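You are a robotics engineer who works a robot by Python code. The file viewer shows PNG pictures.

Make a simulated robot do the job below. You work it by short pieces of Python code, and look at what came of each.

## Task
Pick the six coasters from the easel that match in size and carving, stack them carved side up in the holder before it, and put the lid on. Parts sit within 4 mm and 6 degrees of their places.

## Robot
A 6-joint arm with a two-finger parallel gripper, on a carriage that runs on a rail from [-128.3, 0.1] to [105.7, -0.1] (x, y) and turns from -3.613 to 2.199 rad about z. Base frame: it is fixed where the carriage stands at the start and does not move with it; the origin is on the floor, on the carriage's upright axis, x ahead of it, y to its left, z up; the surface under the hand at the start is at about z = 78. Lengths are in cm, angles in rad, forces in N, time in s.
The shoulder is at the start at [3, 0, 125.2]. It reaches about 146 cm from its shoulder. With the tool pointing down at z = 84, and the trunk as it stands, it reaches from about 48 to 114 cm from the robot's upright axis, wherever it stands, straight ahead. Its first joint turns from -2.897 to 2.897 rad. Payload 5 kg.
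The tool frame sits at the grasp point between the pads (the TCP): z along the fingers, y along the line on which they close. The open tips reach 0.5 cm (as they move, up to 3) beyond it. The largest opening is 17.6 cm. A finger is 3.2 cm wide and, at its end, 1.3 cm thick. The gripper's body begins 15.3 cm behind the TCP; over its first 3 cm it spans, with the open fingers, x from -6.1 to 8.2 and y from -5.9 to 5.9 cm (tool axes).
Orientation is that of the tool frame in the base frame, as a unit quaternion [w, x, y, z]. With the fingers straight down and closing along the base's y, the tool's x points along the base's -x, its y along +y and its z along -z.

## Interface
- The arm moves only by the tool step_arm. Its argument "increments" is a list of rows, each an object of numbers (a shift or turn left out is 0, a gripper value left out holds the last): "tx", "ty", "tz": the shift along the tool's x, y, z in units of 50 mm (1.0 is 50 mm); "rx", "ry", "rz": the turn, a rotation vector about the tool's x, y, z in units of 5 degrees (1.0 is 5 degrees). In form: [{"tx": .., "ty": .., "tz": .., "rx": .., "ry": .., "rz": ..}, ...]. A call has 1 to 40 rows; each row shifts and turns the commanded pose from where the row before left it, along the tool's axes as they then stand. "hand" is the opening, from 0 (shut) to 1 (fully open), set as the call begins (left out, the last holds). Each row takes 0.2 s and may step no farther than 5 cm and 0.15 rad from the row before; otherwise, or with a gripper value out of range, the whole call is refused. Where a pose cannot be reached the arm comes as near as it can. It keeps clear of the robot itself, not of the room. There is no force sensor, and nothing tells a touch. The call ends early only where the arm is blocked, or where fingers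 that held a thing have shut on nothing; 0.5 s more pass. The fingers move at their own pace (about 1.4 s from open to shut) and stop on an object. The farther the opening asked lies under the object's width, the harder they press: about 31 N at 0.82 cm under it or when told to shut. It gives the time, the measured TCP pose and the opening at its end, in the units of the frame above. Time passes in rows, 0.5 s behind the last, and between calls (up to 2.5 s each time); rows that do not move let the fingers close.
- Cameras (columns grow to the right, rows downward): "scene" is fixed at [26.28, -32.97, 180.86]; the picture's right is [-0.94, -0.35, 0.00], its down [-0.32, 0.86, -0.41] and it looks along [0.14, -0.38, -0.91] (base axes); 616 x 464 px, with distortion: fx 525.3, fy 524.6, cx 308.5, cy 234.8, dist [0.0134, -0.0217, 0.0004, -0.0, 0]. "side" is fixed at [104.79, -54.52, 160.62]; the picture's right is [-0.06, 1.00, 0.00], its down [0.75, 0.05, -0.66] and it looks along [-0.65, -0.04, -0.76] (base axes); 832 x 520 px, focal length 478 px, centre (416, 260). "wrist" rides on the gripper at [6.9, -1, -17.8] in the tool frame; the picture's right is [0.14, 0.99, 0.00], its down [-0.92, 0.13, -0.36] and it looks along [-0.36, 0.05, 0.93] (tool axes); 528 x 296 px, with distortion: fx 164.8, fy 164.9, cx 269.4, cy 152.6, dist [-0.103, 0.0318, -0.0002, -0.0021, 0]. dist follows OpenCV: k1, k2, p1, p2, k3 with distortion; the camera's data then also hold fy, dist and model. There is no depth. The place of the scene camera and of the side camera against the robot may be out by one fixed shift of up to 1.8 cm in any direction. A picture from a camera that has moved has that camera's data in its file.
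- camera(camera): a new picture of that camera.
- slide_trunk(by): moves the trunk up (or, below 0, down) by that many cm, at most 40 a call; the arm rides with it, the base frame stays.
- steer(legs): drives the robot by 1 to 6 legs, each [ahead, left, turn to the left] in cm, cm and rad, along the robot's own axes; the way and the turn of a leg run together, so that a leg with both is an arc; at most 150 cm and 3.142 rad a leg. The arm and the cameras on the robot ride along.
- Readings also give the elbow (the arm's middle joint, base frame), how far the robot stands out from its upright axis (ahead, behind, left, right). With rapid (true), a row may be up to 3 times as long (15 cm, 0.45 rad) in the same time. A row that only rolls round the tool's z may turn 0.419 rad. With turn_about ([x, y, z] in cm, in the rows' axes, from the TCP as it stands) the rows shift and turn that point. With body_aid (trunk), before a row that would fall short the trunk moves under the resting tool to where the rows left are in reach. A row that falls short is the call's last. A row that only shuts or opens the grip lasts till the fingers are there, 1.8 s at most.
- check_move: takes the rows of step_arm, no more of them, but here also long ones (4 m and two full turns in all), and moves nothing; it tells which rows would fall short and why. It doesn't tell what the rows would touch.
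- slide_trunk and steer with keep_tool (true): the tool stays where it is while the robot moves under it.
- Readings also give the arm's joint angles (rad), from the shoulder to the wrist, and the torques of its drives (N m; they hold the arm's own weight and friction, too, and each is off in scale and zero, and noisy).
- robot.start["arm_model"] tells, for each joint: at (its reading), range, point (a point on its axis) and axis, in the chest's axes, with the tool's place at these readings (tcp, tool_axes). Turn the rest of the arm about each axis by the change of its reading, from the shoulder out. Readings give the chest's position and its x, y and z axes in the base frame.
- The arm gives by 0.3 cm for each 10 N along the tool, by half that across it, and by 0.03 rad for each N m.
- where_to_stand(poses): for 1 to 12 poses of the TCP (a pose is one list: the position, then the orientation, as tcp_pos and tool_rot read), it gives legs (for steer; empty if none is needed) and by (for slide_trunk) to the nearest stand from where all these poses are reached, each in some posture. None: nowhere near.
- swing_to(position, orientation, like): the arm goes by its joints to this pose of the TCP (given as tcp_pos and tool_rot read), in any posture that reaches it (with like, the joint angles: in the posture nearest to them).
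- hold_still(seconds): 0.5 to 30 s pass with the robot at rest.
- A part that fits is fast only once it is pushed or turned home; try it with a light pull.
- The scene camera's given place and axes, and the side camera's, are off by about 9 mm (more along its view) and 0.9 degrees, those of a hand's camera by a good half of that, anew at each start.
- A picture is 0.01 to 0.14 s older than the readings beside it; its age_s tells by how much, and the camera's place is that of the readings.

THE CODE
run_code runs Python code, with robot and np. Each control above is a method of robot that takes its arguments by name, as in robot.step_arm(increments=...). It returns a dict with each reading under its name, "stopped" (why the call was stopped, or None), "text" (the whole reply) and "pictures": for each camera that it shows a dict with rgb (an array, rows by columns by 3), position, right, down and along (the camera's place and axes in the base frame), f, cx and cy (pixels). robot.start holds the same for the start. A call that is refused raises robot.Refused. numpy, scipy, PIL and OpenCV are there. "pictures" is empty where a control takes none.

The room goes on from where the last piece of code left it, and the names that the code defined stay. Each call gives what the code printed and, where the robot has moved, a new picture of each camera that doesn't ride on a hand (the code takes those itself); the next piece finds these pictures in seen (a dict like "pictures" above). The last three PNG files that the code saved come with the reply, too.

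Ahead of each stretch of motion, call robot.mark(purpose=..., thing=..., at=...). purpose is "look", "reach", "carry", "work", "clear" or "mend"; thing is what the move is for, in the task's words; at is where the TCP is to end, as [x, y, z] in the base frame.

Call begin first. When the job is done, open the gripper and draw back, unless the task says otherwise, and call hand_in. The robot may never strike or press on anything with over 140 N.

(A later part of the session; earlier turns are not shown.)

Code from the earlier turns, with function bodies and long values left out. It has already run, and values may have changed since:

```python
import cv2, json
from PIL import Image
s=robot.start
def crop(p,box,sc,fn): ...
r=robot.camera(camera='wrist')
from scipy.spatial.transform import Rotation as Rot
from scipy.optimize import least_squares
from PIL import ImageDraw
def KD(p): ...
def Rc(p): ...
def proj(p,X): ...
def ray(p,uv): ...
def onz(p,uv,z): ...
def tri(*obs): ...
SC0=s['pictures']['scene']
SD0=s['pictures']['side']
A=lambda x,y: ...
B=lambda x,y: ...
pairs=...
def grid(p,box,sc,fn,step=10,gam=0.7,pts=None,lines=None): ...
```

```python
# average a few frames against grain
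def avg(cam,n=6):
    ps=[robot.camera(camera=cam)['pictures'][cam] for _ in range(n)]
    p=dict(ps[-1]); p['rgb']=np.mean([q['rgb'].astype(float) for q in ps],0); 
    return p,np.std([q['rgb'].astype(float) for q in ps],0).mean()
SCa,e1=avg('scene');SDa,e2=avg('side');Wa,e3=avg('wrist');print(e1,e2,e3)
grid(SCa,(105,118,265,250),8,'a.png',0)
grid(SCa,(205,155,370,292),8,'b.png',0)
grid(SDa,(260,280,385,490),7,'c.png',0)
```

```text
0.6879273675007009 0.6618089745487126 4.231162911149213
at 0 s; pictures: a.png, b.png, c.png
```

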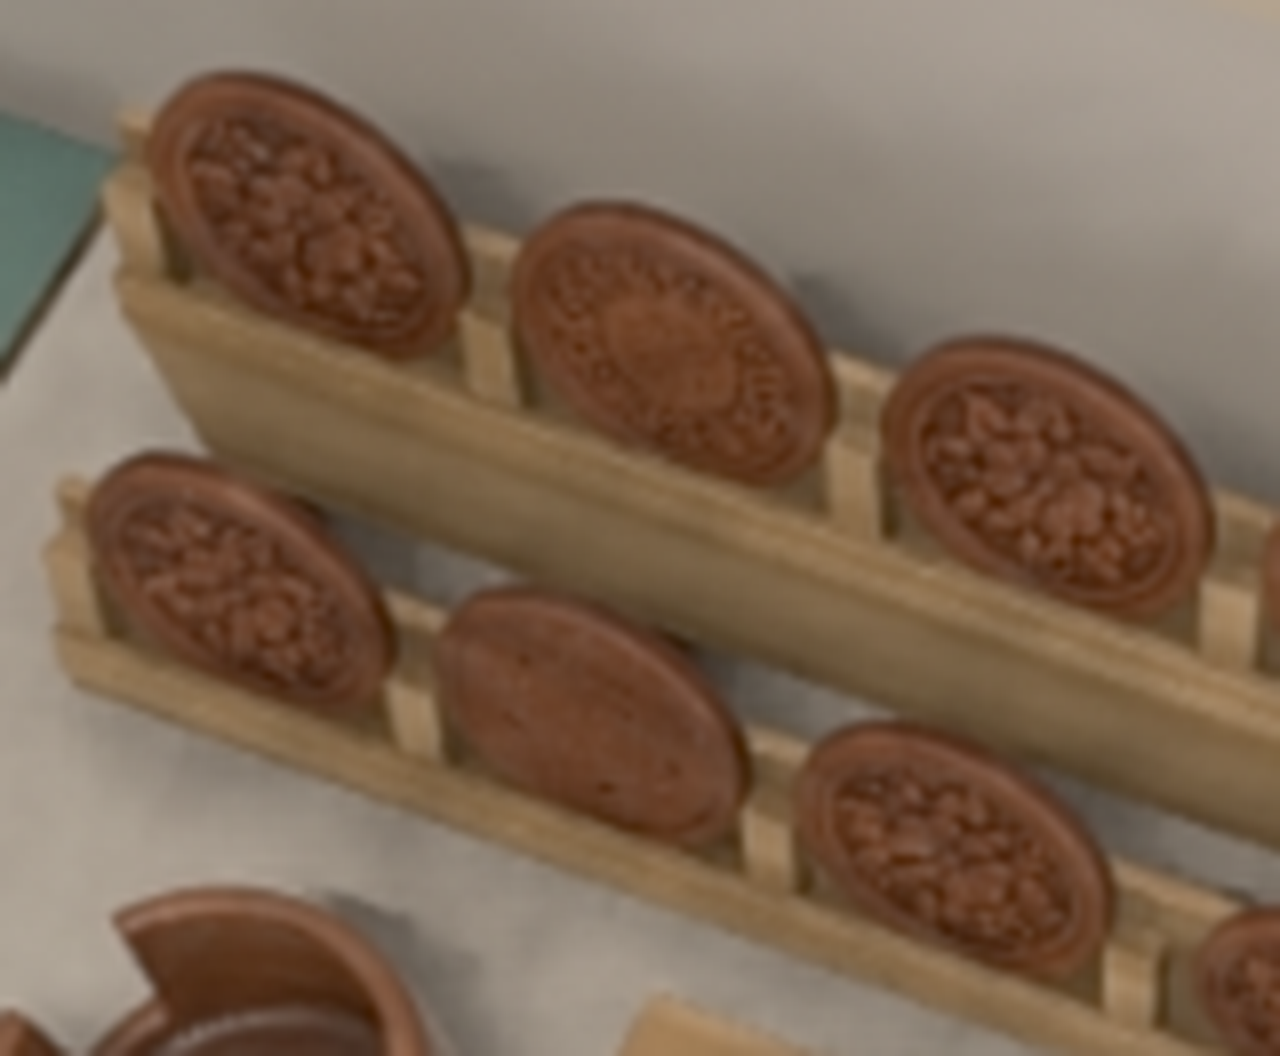

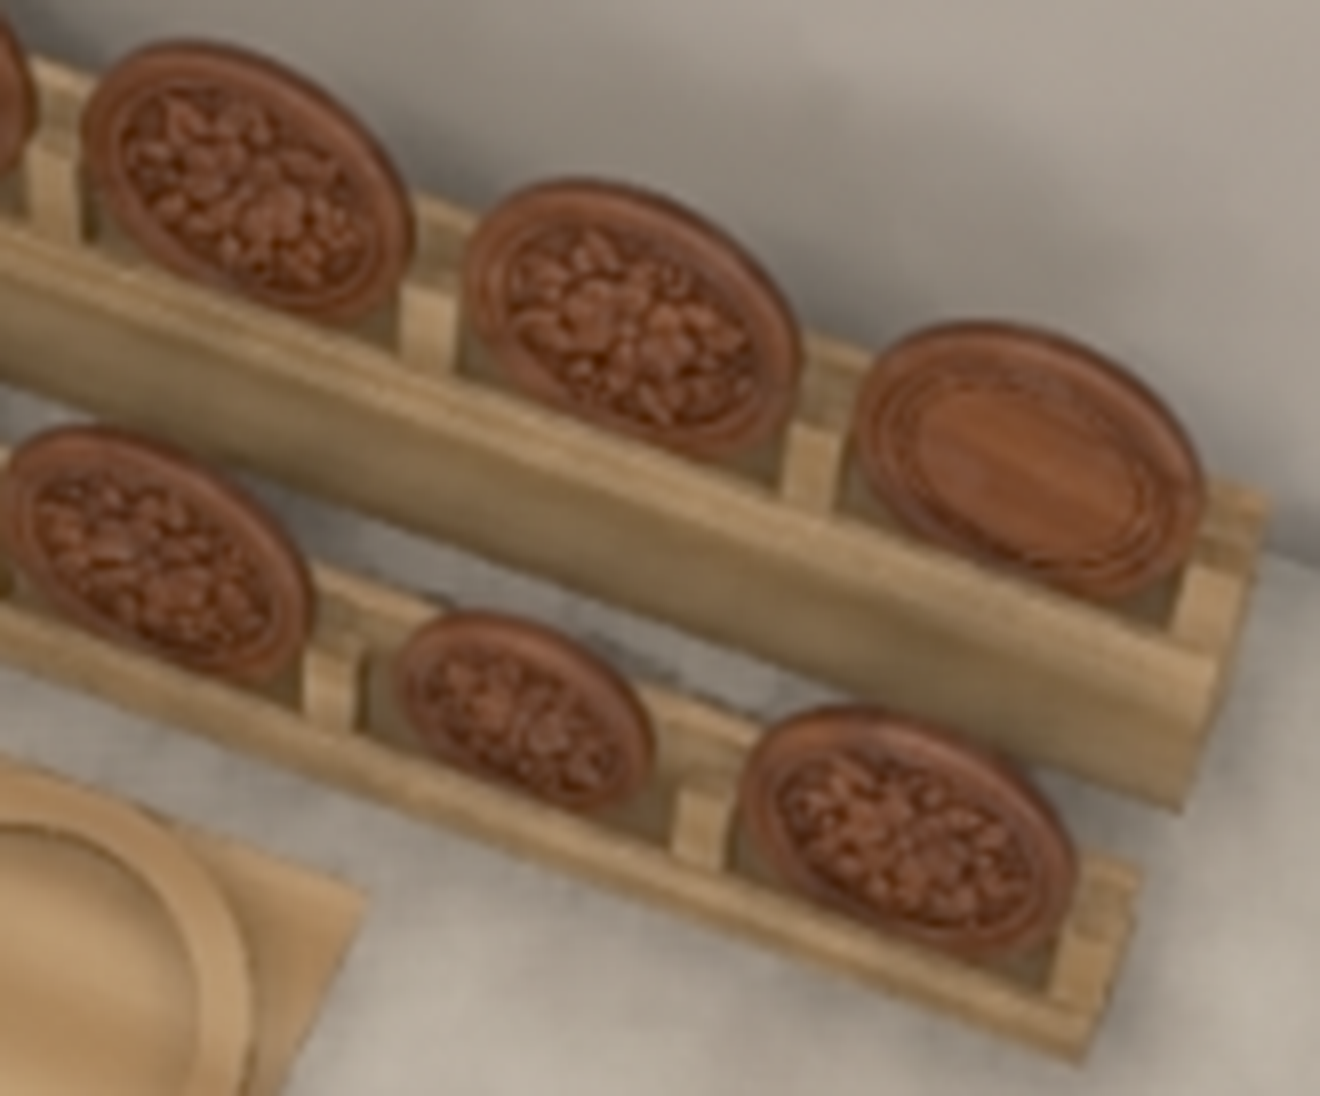

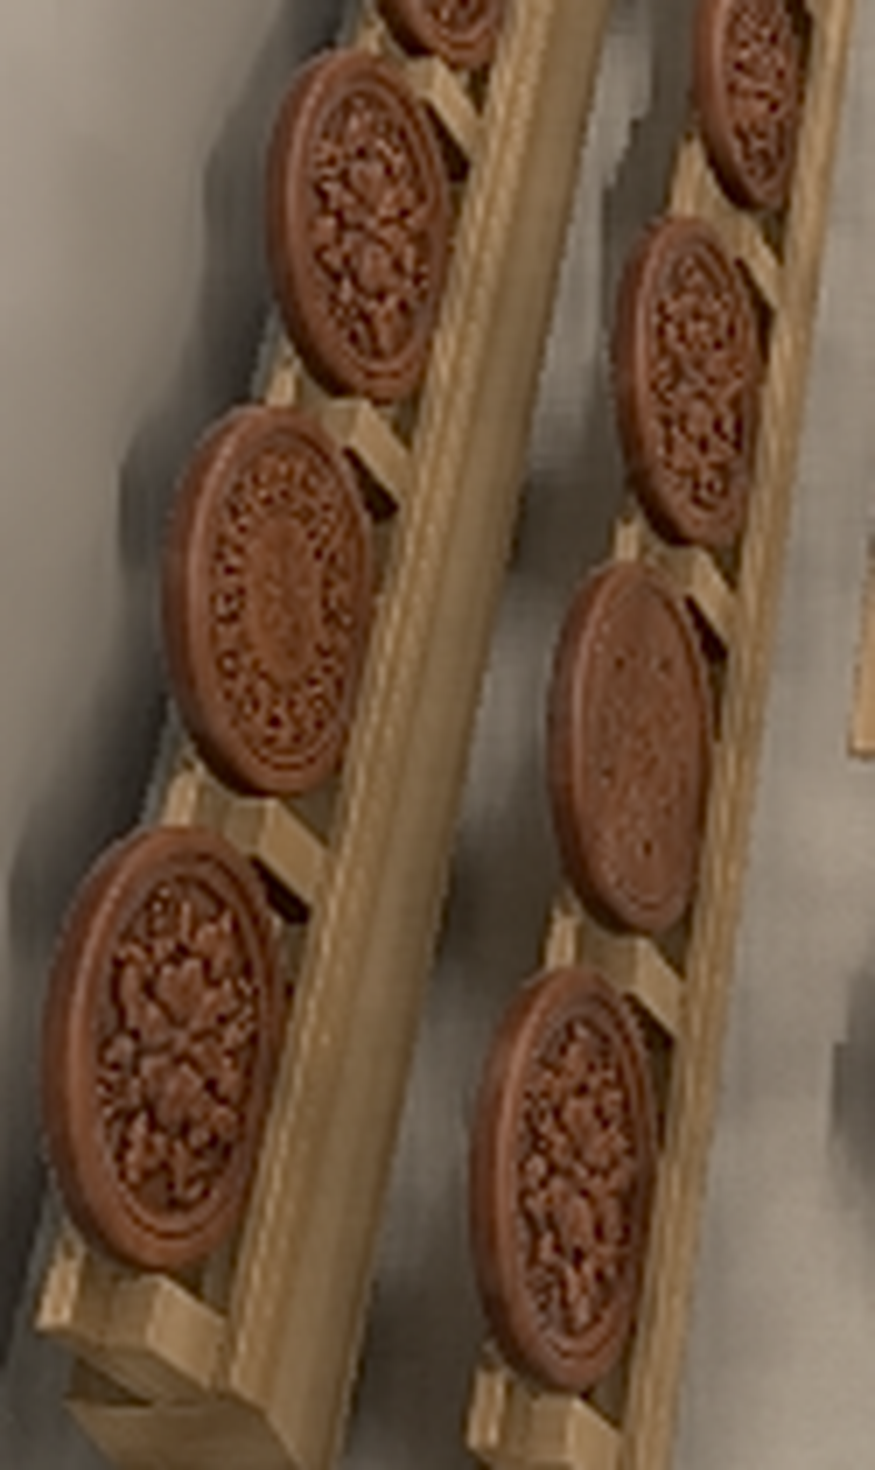

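```python
from scipy.spatial.transform import Slerp
def q2R(q): return Rot.from_quat([q[1],q[2],q[3],q[0]])
RD=Rot.from_matrix(np.array([[-1,0,0],[0,1,0],[0,0,-1.]]).T)
cmd={'p':np.array(s['tcp_pos'],float),'R':q2R(s['tool_rot'])}
LOG=[]
def traj(wps,T=0.6,start=None):
    # wps: (pos,Rot,speed cm/s[,rad/s]); blended path sampled at 0.2 s
    p0,R0=start or (cmd['p'],cmd['R'])
    ts=[0];P=[p0];Q=[R0]
    for w in wps:
        p=np.array(w[0],float);R=w[1];v=w[2];om=w[3] if len(w)>3 else 0.68
        dt=max(np.linalg.norm(p-P[-1])/v,(Q[-1].inv()*R).magnitude()/om,1e-3)
        ts.append(ts[-1]+dt);P.append(p);Q.append(R)
    ts=np.array(ts);P=np.array(P);n=int(np.ceil((ts[-1]+T)/0.2-1e-6));ts*= (n*0.2-T)/ts[-1]
    sl=Slerp(ts,Rot.concatenate(Q));out=[]
    for i in range(1,n+1):
        tt=np.clip(i*0.2-np.linspace(0,T,31),0,ts[-1])
        out.append((np.array([np.interp(tt,ts,P[:,k]).mean() for k in range(3)]),sl(tt).mean()))
    out[-1]=(P[-1],Q[-1]); return out
def rows_of(tr,start=None):
    p,R=start or (cmd['p'],cmd['R']);rows=[]
    for p1,R1 in tr:
        t=R.inv().apply(p1-p)/5;r=np.degrees((R.inv()*R1).as_rotvec())/5
        rows.append(dict(zip(('tx','ty','tz','rx','ry','rz'),map(float,np.r_[t,r]))));p,R=p1,R1
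    return rows
def go(wps,width=None,T=0.6,tr=None):
    global last
    tr=tr or traj(wps,T);rows=rows_of(tr);assert len(rows)<=40,len(rows)
    kw={} if width is None else {'hand':float(np.clip(width/17.6,0,1))}
    r=robot.step_arm(increments=rows,**kw);cmd['p'],cmd['R']=tr[-1];last=r;LOG.append((dict(cmd),{k:v for k,v in r.items() if k!='pictures'}))
    print(len(rows),'rows t',r['t'],'stopped',r['stopped'],'pos',r['tcp_pos'],'err',np.array(r['tcp_pos'])-cmd['p'],'rot err deg',np.degrees((q2R(r['tool_rot'])*cmd['R'].inv()).as_rotvec()),'w',r['width'],'q',r['joint angles'])
    if r['stopped']: print(r['text']); raise RuntimeError('stopped')
    return r
V={}
def snap(name,n=6):
    V[name]={'wrist':avg('wrist',n)[0],'side':avg('side',2)[0],'scene':avg('scene',2)[0],'p':np.array(last['tcp_pos']),'R':q2R(last['tool_rot']),'w':last['width'],'cp':cmd['p'].copy(),'cR':cmd['R'],'q':last['joint angles']}
    return V[name]
last=s
V['0']={'wrist':Wa,'side':SDa,'scene':SCa,'p':cmd['p'].copy(),'R':cmd['R'],'w':17.61,'cp':cmd['p'].copy(),'cR':cmd['R'],'q':s['joint angles']}
AM=s['arm_model']
def fk(q,chest=np.array([0.04,0.07,125.26])):
    R=Rot.identity();t=np.zeros(3);pts=[]
    for i in range(7):
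        a=np.array(AM['axis'][i]);p=np.array(AM['point'][i]);pts.append(R.apply(p)+t+chest)
        Ri=Rot.from_rotvec(a*(q[i]-AM['at'][i]));t=t+R.apply(p-Ri.apply(p));R=R*Ri
    return R.apply(AM['tcp'])+t+chest,R*Rot.from_matrix(np.array(AM['tool_axes']).T),np.array(pts)
def ik(p,R,q0,chest=np.array([0.04,0.07,125.26])):
    idx=[0,1,3,4,5,6]
    def f(x):
        q=np.zeros(7);q[idx]=x;a,b,_=fk(q,chest);return np.r_[a-p,30*(b.inv()*R).as_rotvec()]
    o=least_squares(f,np.array(q0)[idx]);q=np.zeros(7);q[idx]=o.x;return q,np.abs(o.fun).max()
wps=[((42,-65.5,105),RD,23)]
print(robot.check_move(increments=rows_of(traj(wps+[((78,-66,98),RD,23)])))['text'])
robot.mark(purpose='reach',thing='first matching coaster on the easel',at=[78.4,-67,88.5])
r=go(wps,width=7.5);print(r['pictures'].keys())
v=snap('1');grid(v['wrist'],(0,0,528,296),2.5,'a.png',0)
```

```text
every row is in reach
12 rows t 2.9 stopped None pos [42.0, -65.77, 105.02] err [ 0.   -0.27  0.02] rot err deg [0.   0.34 0.  ] w 7.53 q [1.033, 0.681, 0.0, 1.806, -0.009, 0.66, -1.025]
dict_keys([])
at 3 s; pictures: scene, side, a.png
```

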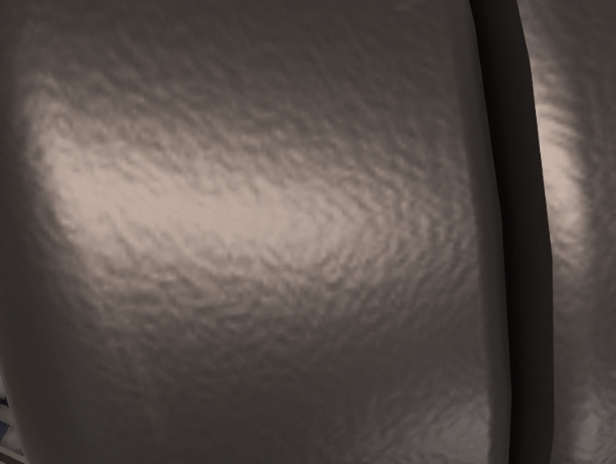

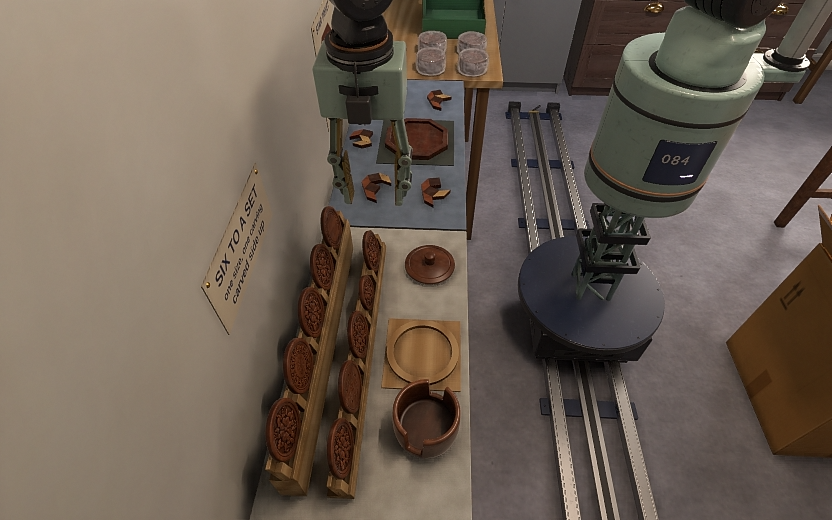

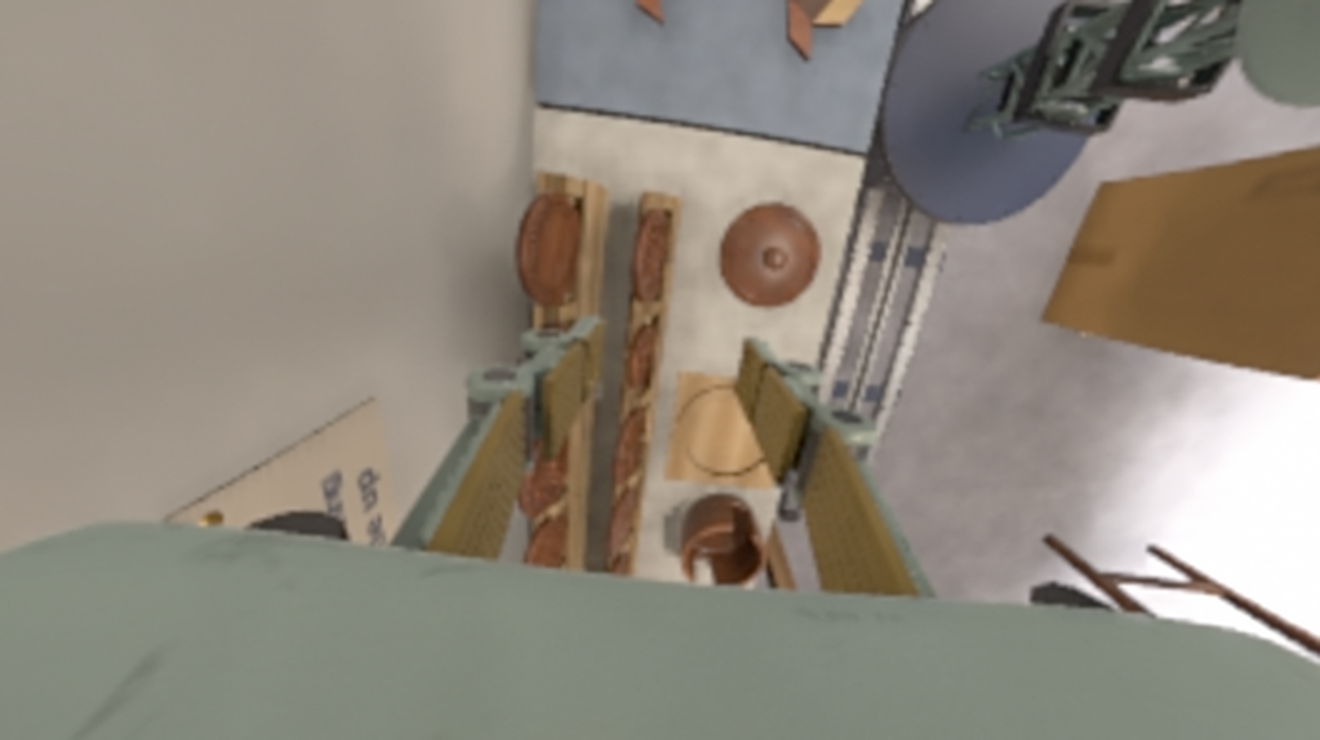

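```python
print(last['text']); print(fk(last['joint angles'])[0],fk(last['joint angles'])[2])
print({k:v for k,v in V['1']['wrist'].items() if k!='rgb'})
print({k:v for k,v in V['1']['scene'].items() if k!='rgb'})
v=V['1']
T=lambda v,X:v['p']+v['R'].apply(np.atleast_2d(X))
grid(v['side'],(295,0,435,220),6,'a.png',10,pts=proj(v['side'],T(v,[[0,0,0],[0,3.75,0],[0,-3.75,0]])))
grid(v['wrist'],(170,40,370,245),6,'b.png',10,gam=0.9,pts=proj(v['wrist'],T(v,[[0,0,0]]+[[x,y,z] for x in(-1.6,1.6) for y in (-3.76,3.76) for z in (0,2.7)])))
```

```text
t: 2.9
tcp_pos: [42.0, -65.77, 105.02]
tool_rot: [-0.003, 0.0, 1.0, 0.0]
width: 7.53
joint angles: [1.033, 0.681, 0.0, 1.806, -0.009, 0.66, -1.025]
joint torques: [-0.62, -45.73, -1.63, -14.13, -0.61, 0.39, 0.27]
elbow: [25.73, -38.09, 172.82]
joints allow a turn about the tool's z of: [4.014, -1.92]
trunk travel left (down, up): [-21.9, 13.1]
robot x, y, heading: [-0.04, 0.05, -0.002]
stands out: [128.7, 151.4, 34.1, 73.0]
chest position: [0.03, 0.08, 125.26]
chest axes: [[1.0, 0.0, 0.0001], [0.0, 1.0, -0.0001], [-0.0001, 0.0001, 1.0]]
[ 42.03 -65.65 105.01] [[  3.04   0.07 107.46]
 [  3.04   0.07 125.26]
 [  9.33 -10.47 140.4 ]
 [ 25.78 -38.07 172.89]
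 [ 32.3  -49.   163.69]
 [ 42.28 -65.72 138.31]
 [ 42.23 -65.71 131.31]]
{'position': array([ 35.07, -66.79, 122.8 ]), 'right': array([-0.14,  0.99,  0.  ]), 'down': array([0.93, 0.13, 0.36]), 'along': array([ 0.35,  0.05, -0.93]), 'f': 164.8, 'cx': 269.4, 'cy': 152.6, 'fy': 164.9, 'dist': array([-0.1 ,  0.03, -0.  , -0.  ,  0.  ]), 'model': 'radial', 'age_s': 0.037}
{'position': array([ 26.28, -32.97, 180.86]), 'right': array([-0.94, -0.35,  0.  ]), 'down': array([-0.32,  0.86, -0.41]), 'along': array([ 0.14, -0.38, -0.91]), 'f': 525.3, 'cx': 308.5, 'cy': 234.8, 'fy': 524.6, 'dist': array([ 0.01, -0.02,  0.  , -0.  ,  0.  ]), 'model': 'radial', 'age_s': 0.102}
at 3 s; pictures: a.png, b.png
```

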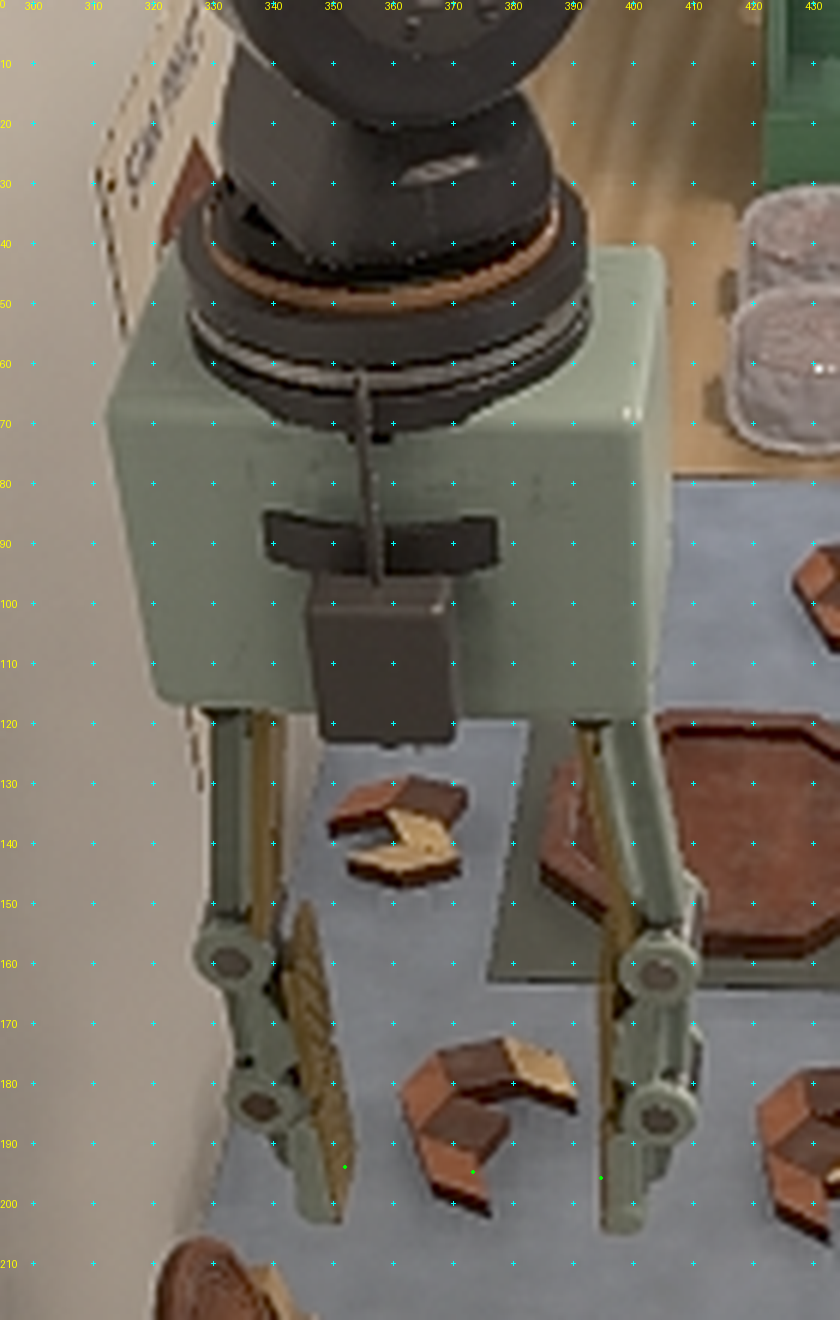

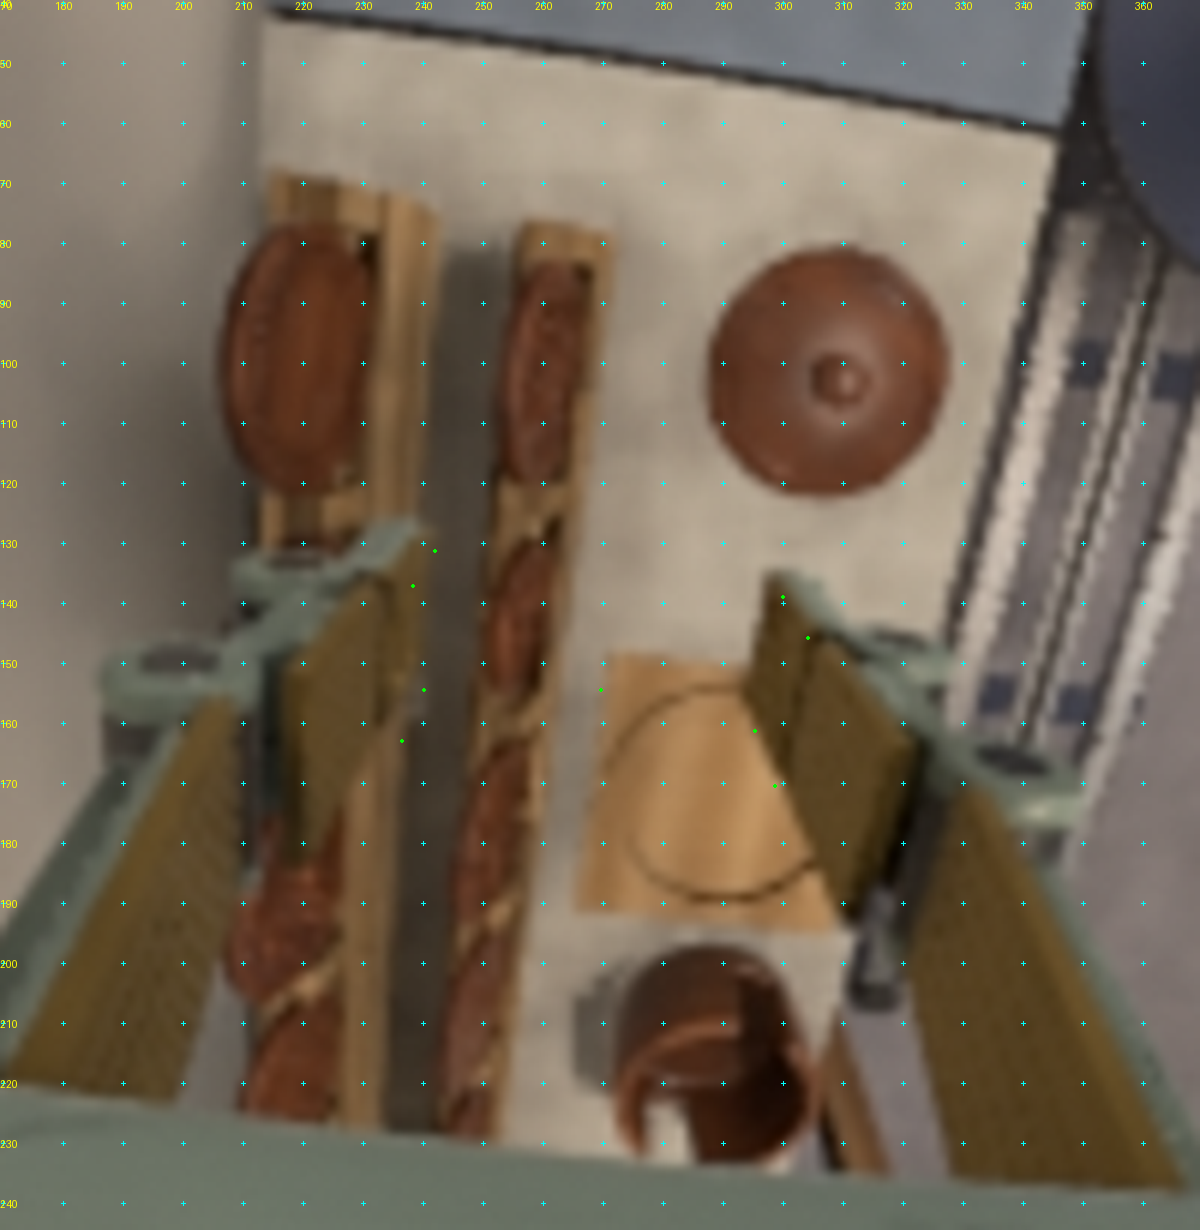

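```python
r=go([((78.4,-66.5,97.5),RD,23)])
v=snap('2');grid(v['wrist'],(170,20,390,245),5.5,'a.png',10,gam=0.9)
print(fk(last['joint angles'])[0])
grid(v['side'],(240,230,470,510),4.5,'b.png',10,pts=proj(v['side'],T(v,[[0,0,0],[0,3.75,0],[0,-3.75,0]])))
```

```text
12 rows t 5.7 stopped None pos [78.63, -66.67, 97.37] err [ 0.23 -0.17 -0.13] rot err deg [ 0.11  0.69 -0.11] w 7.53 q [0.721, 1.07, 0.0, 1.075, -0.003, 1.005, -0.716]
[ 78.7  -66.53  97.42]
at 6 s; pictures: scene, side, a.png, b.png
```

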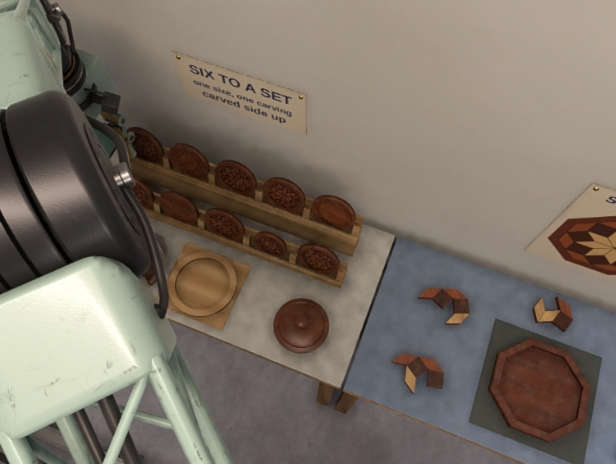

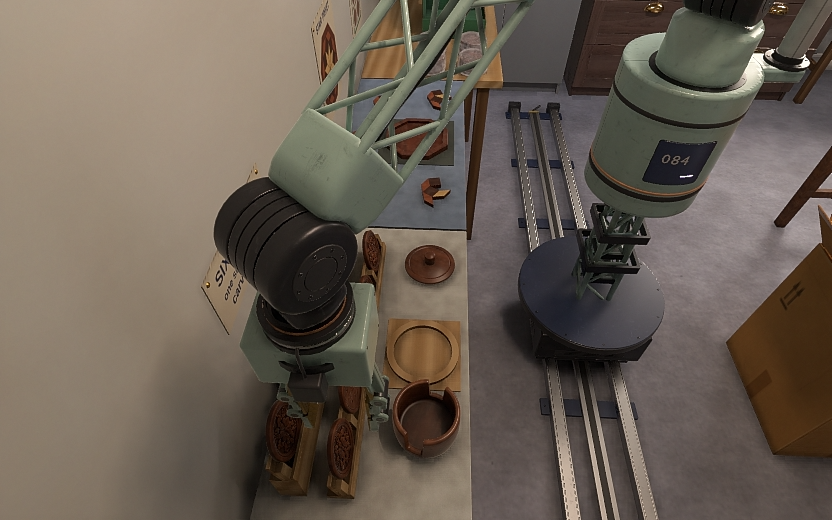

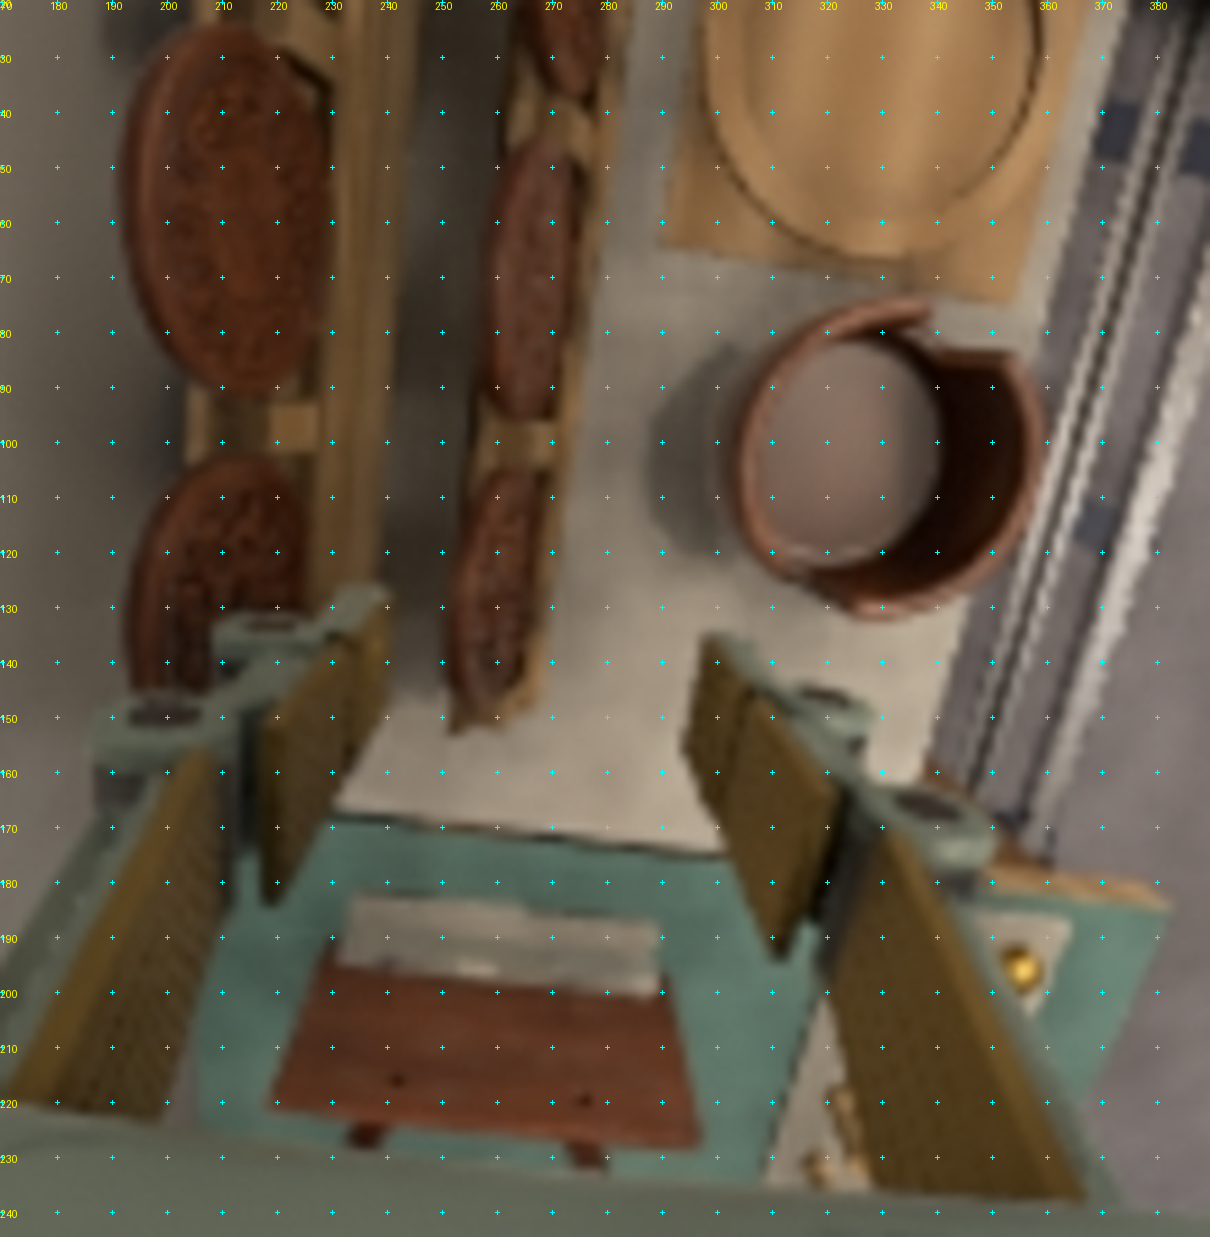

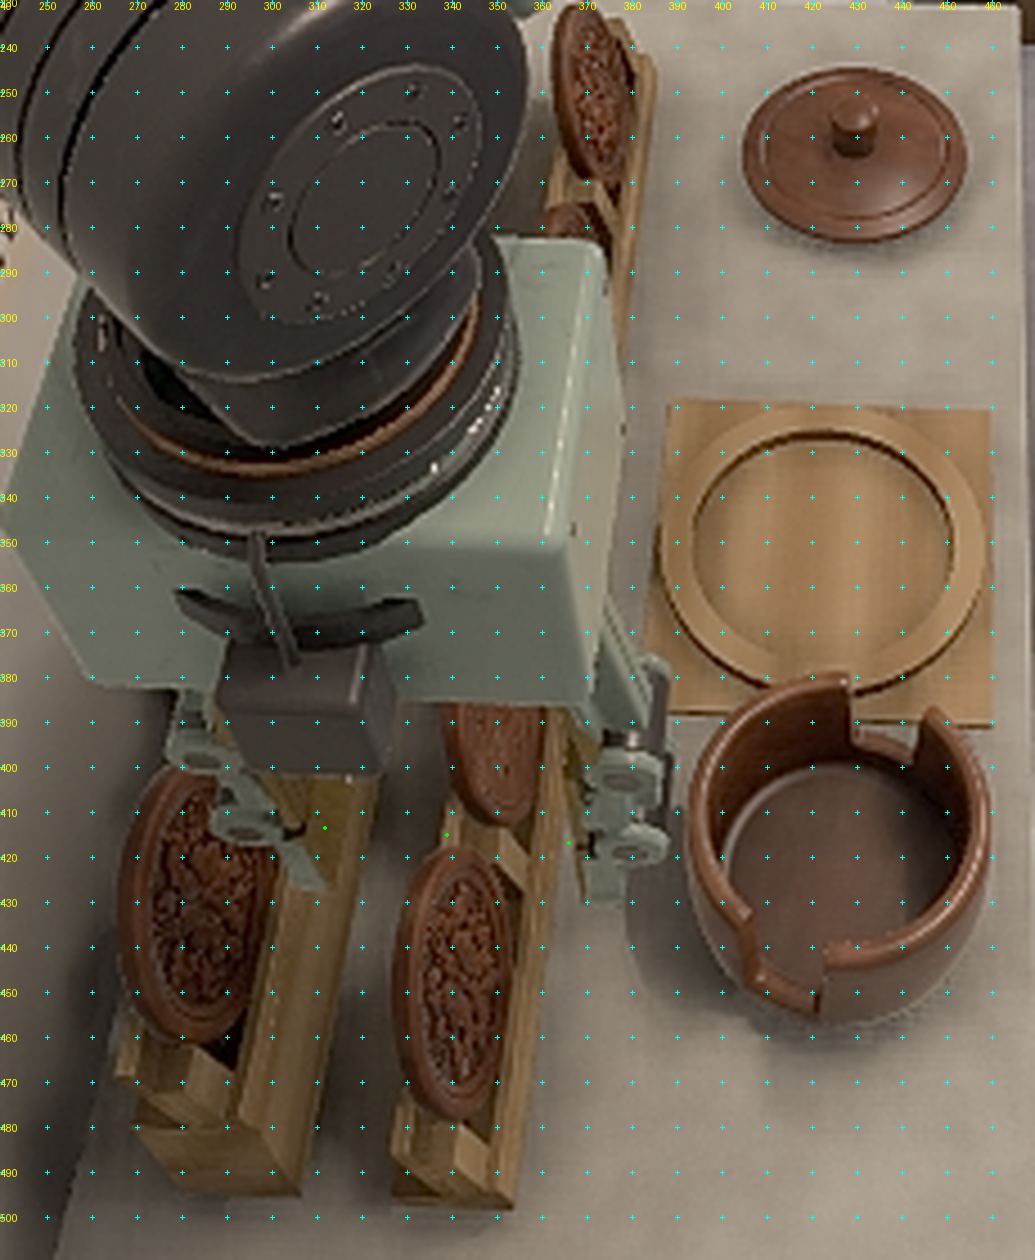

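```python
grid(V['0']['wrist'],(150,20,380,245),5.5,'a.png',10,gam=0.9)
grid(V['2']['scene'],(320,170,616,464),4.2,'b.png',10,gam=0.8)
grid(V['2']['wrist'],(0,0,528,296),2.8,'c.png',20,gam=0.9)
```

```text
at 6 s; pictures: a.png, b.png, c.png
```

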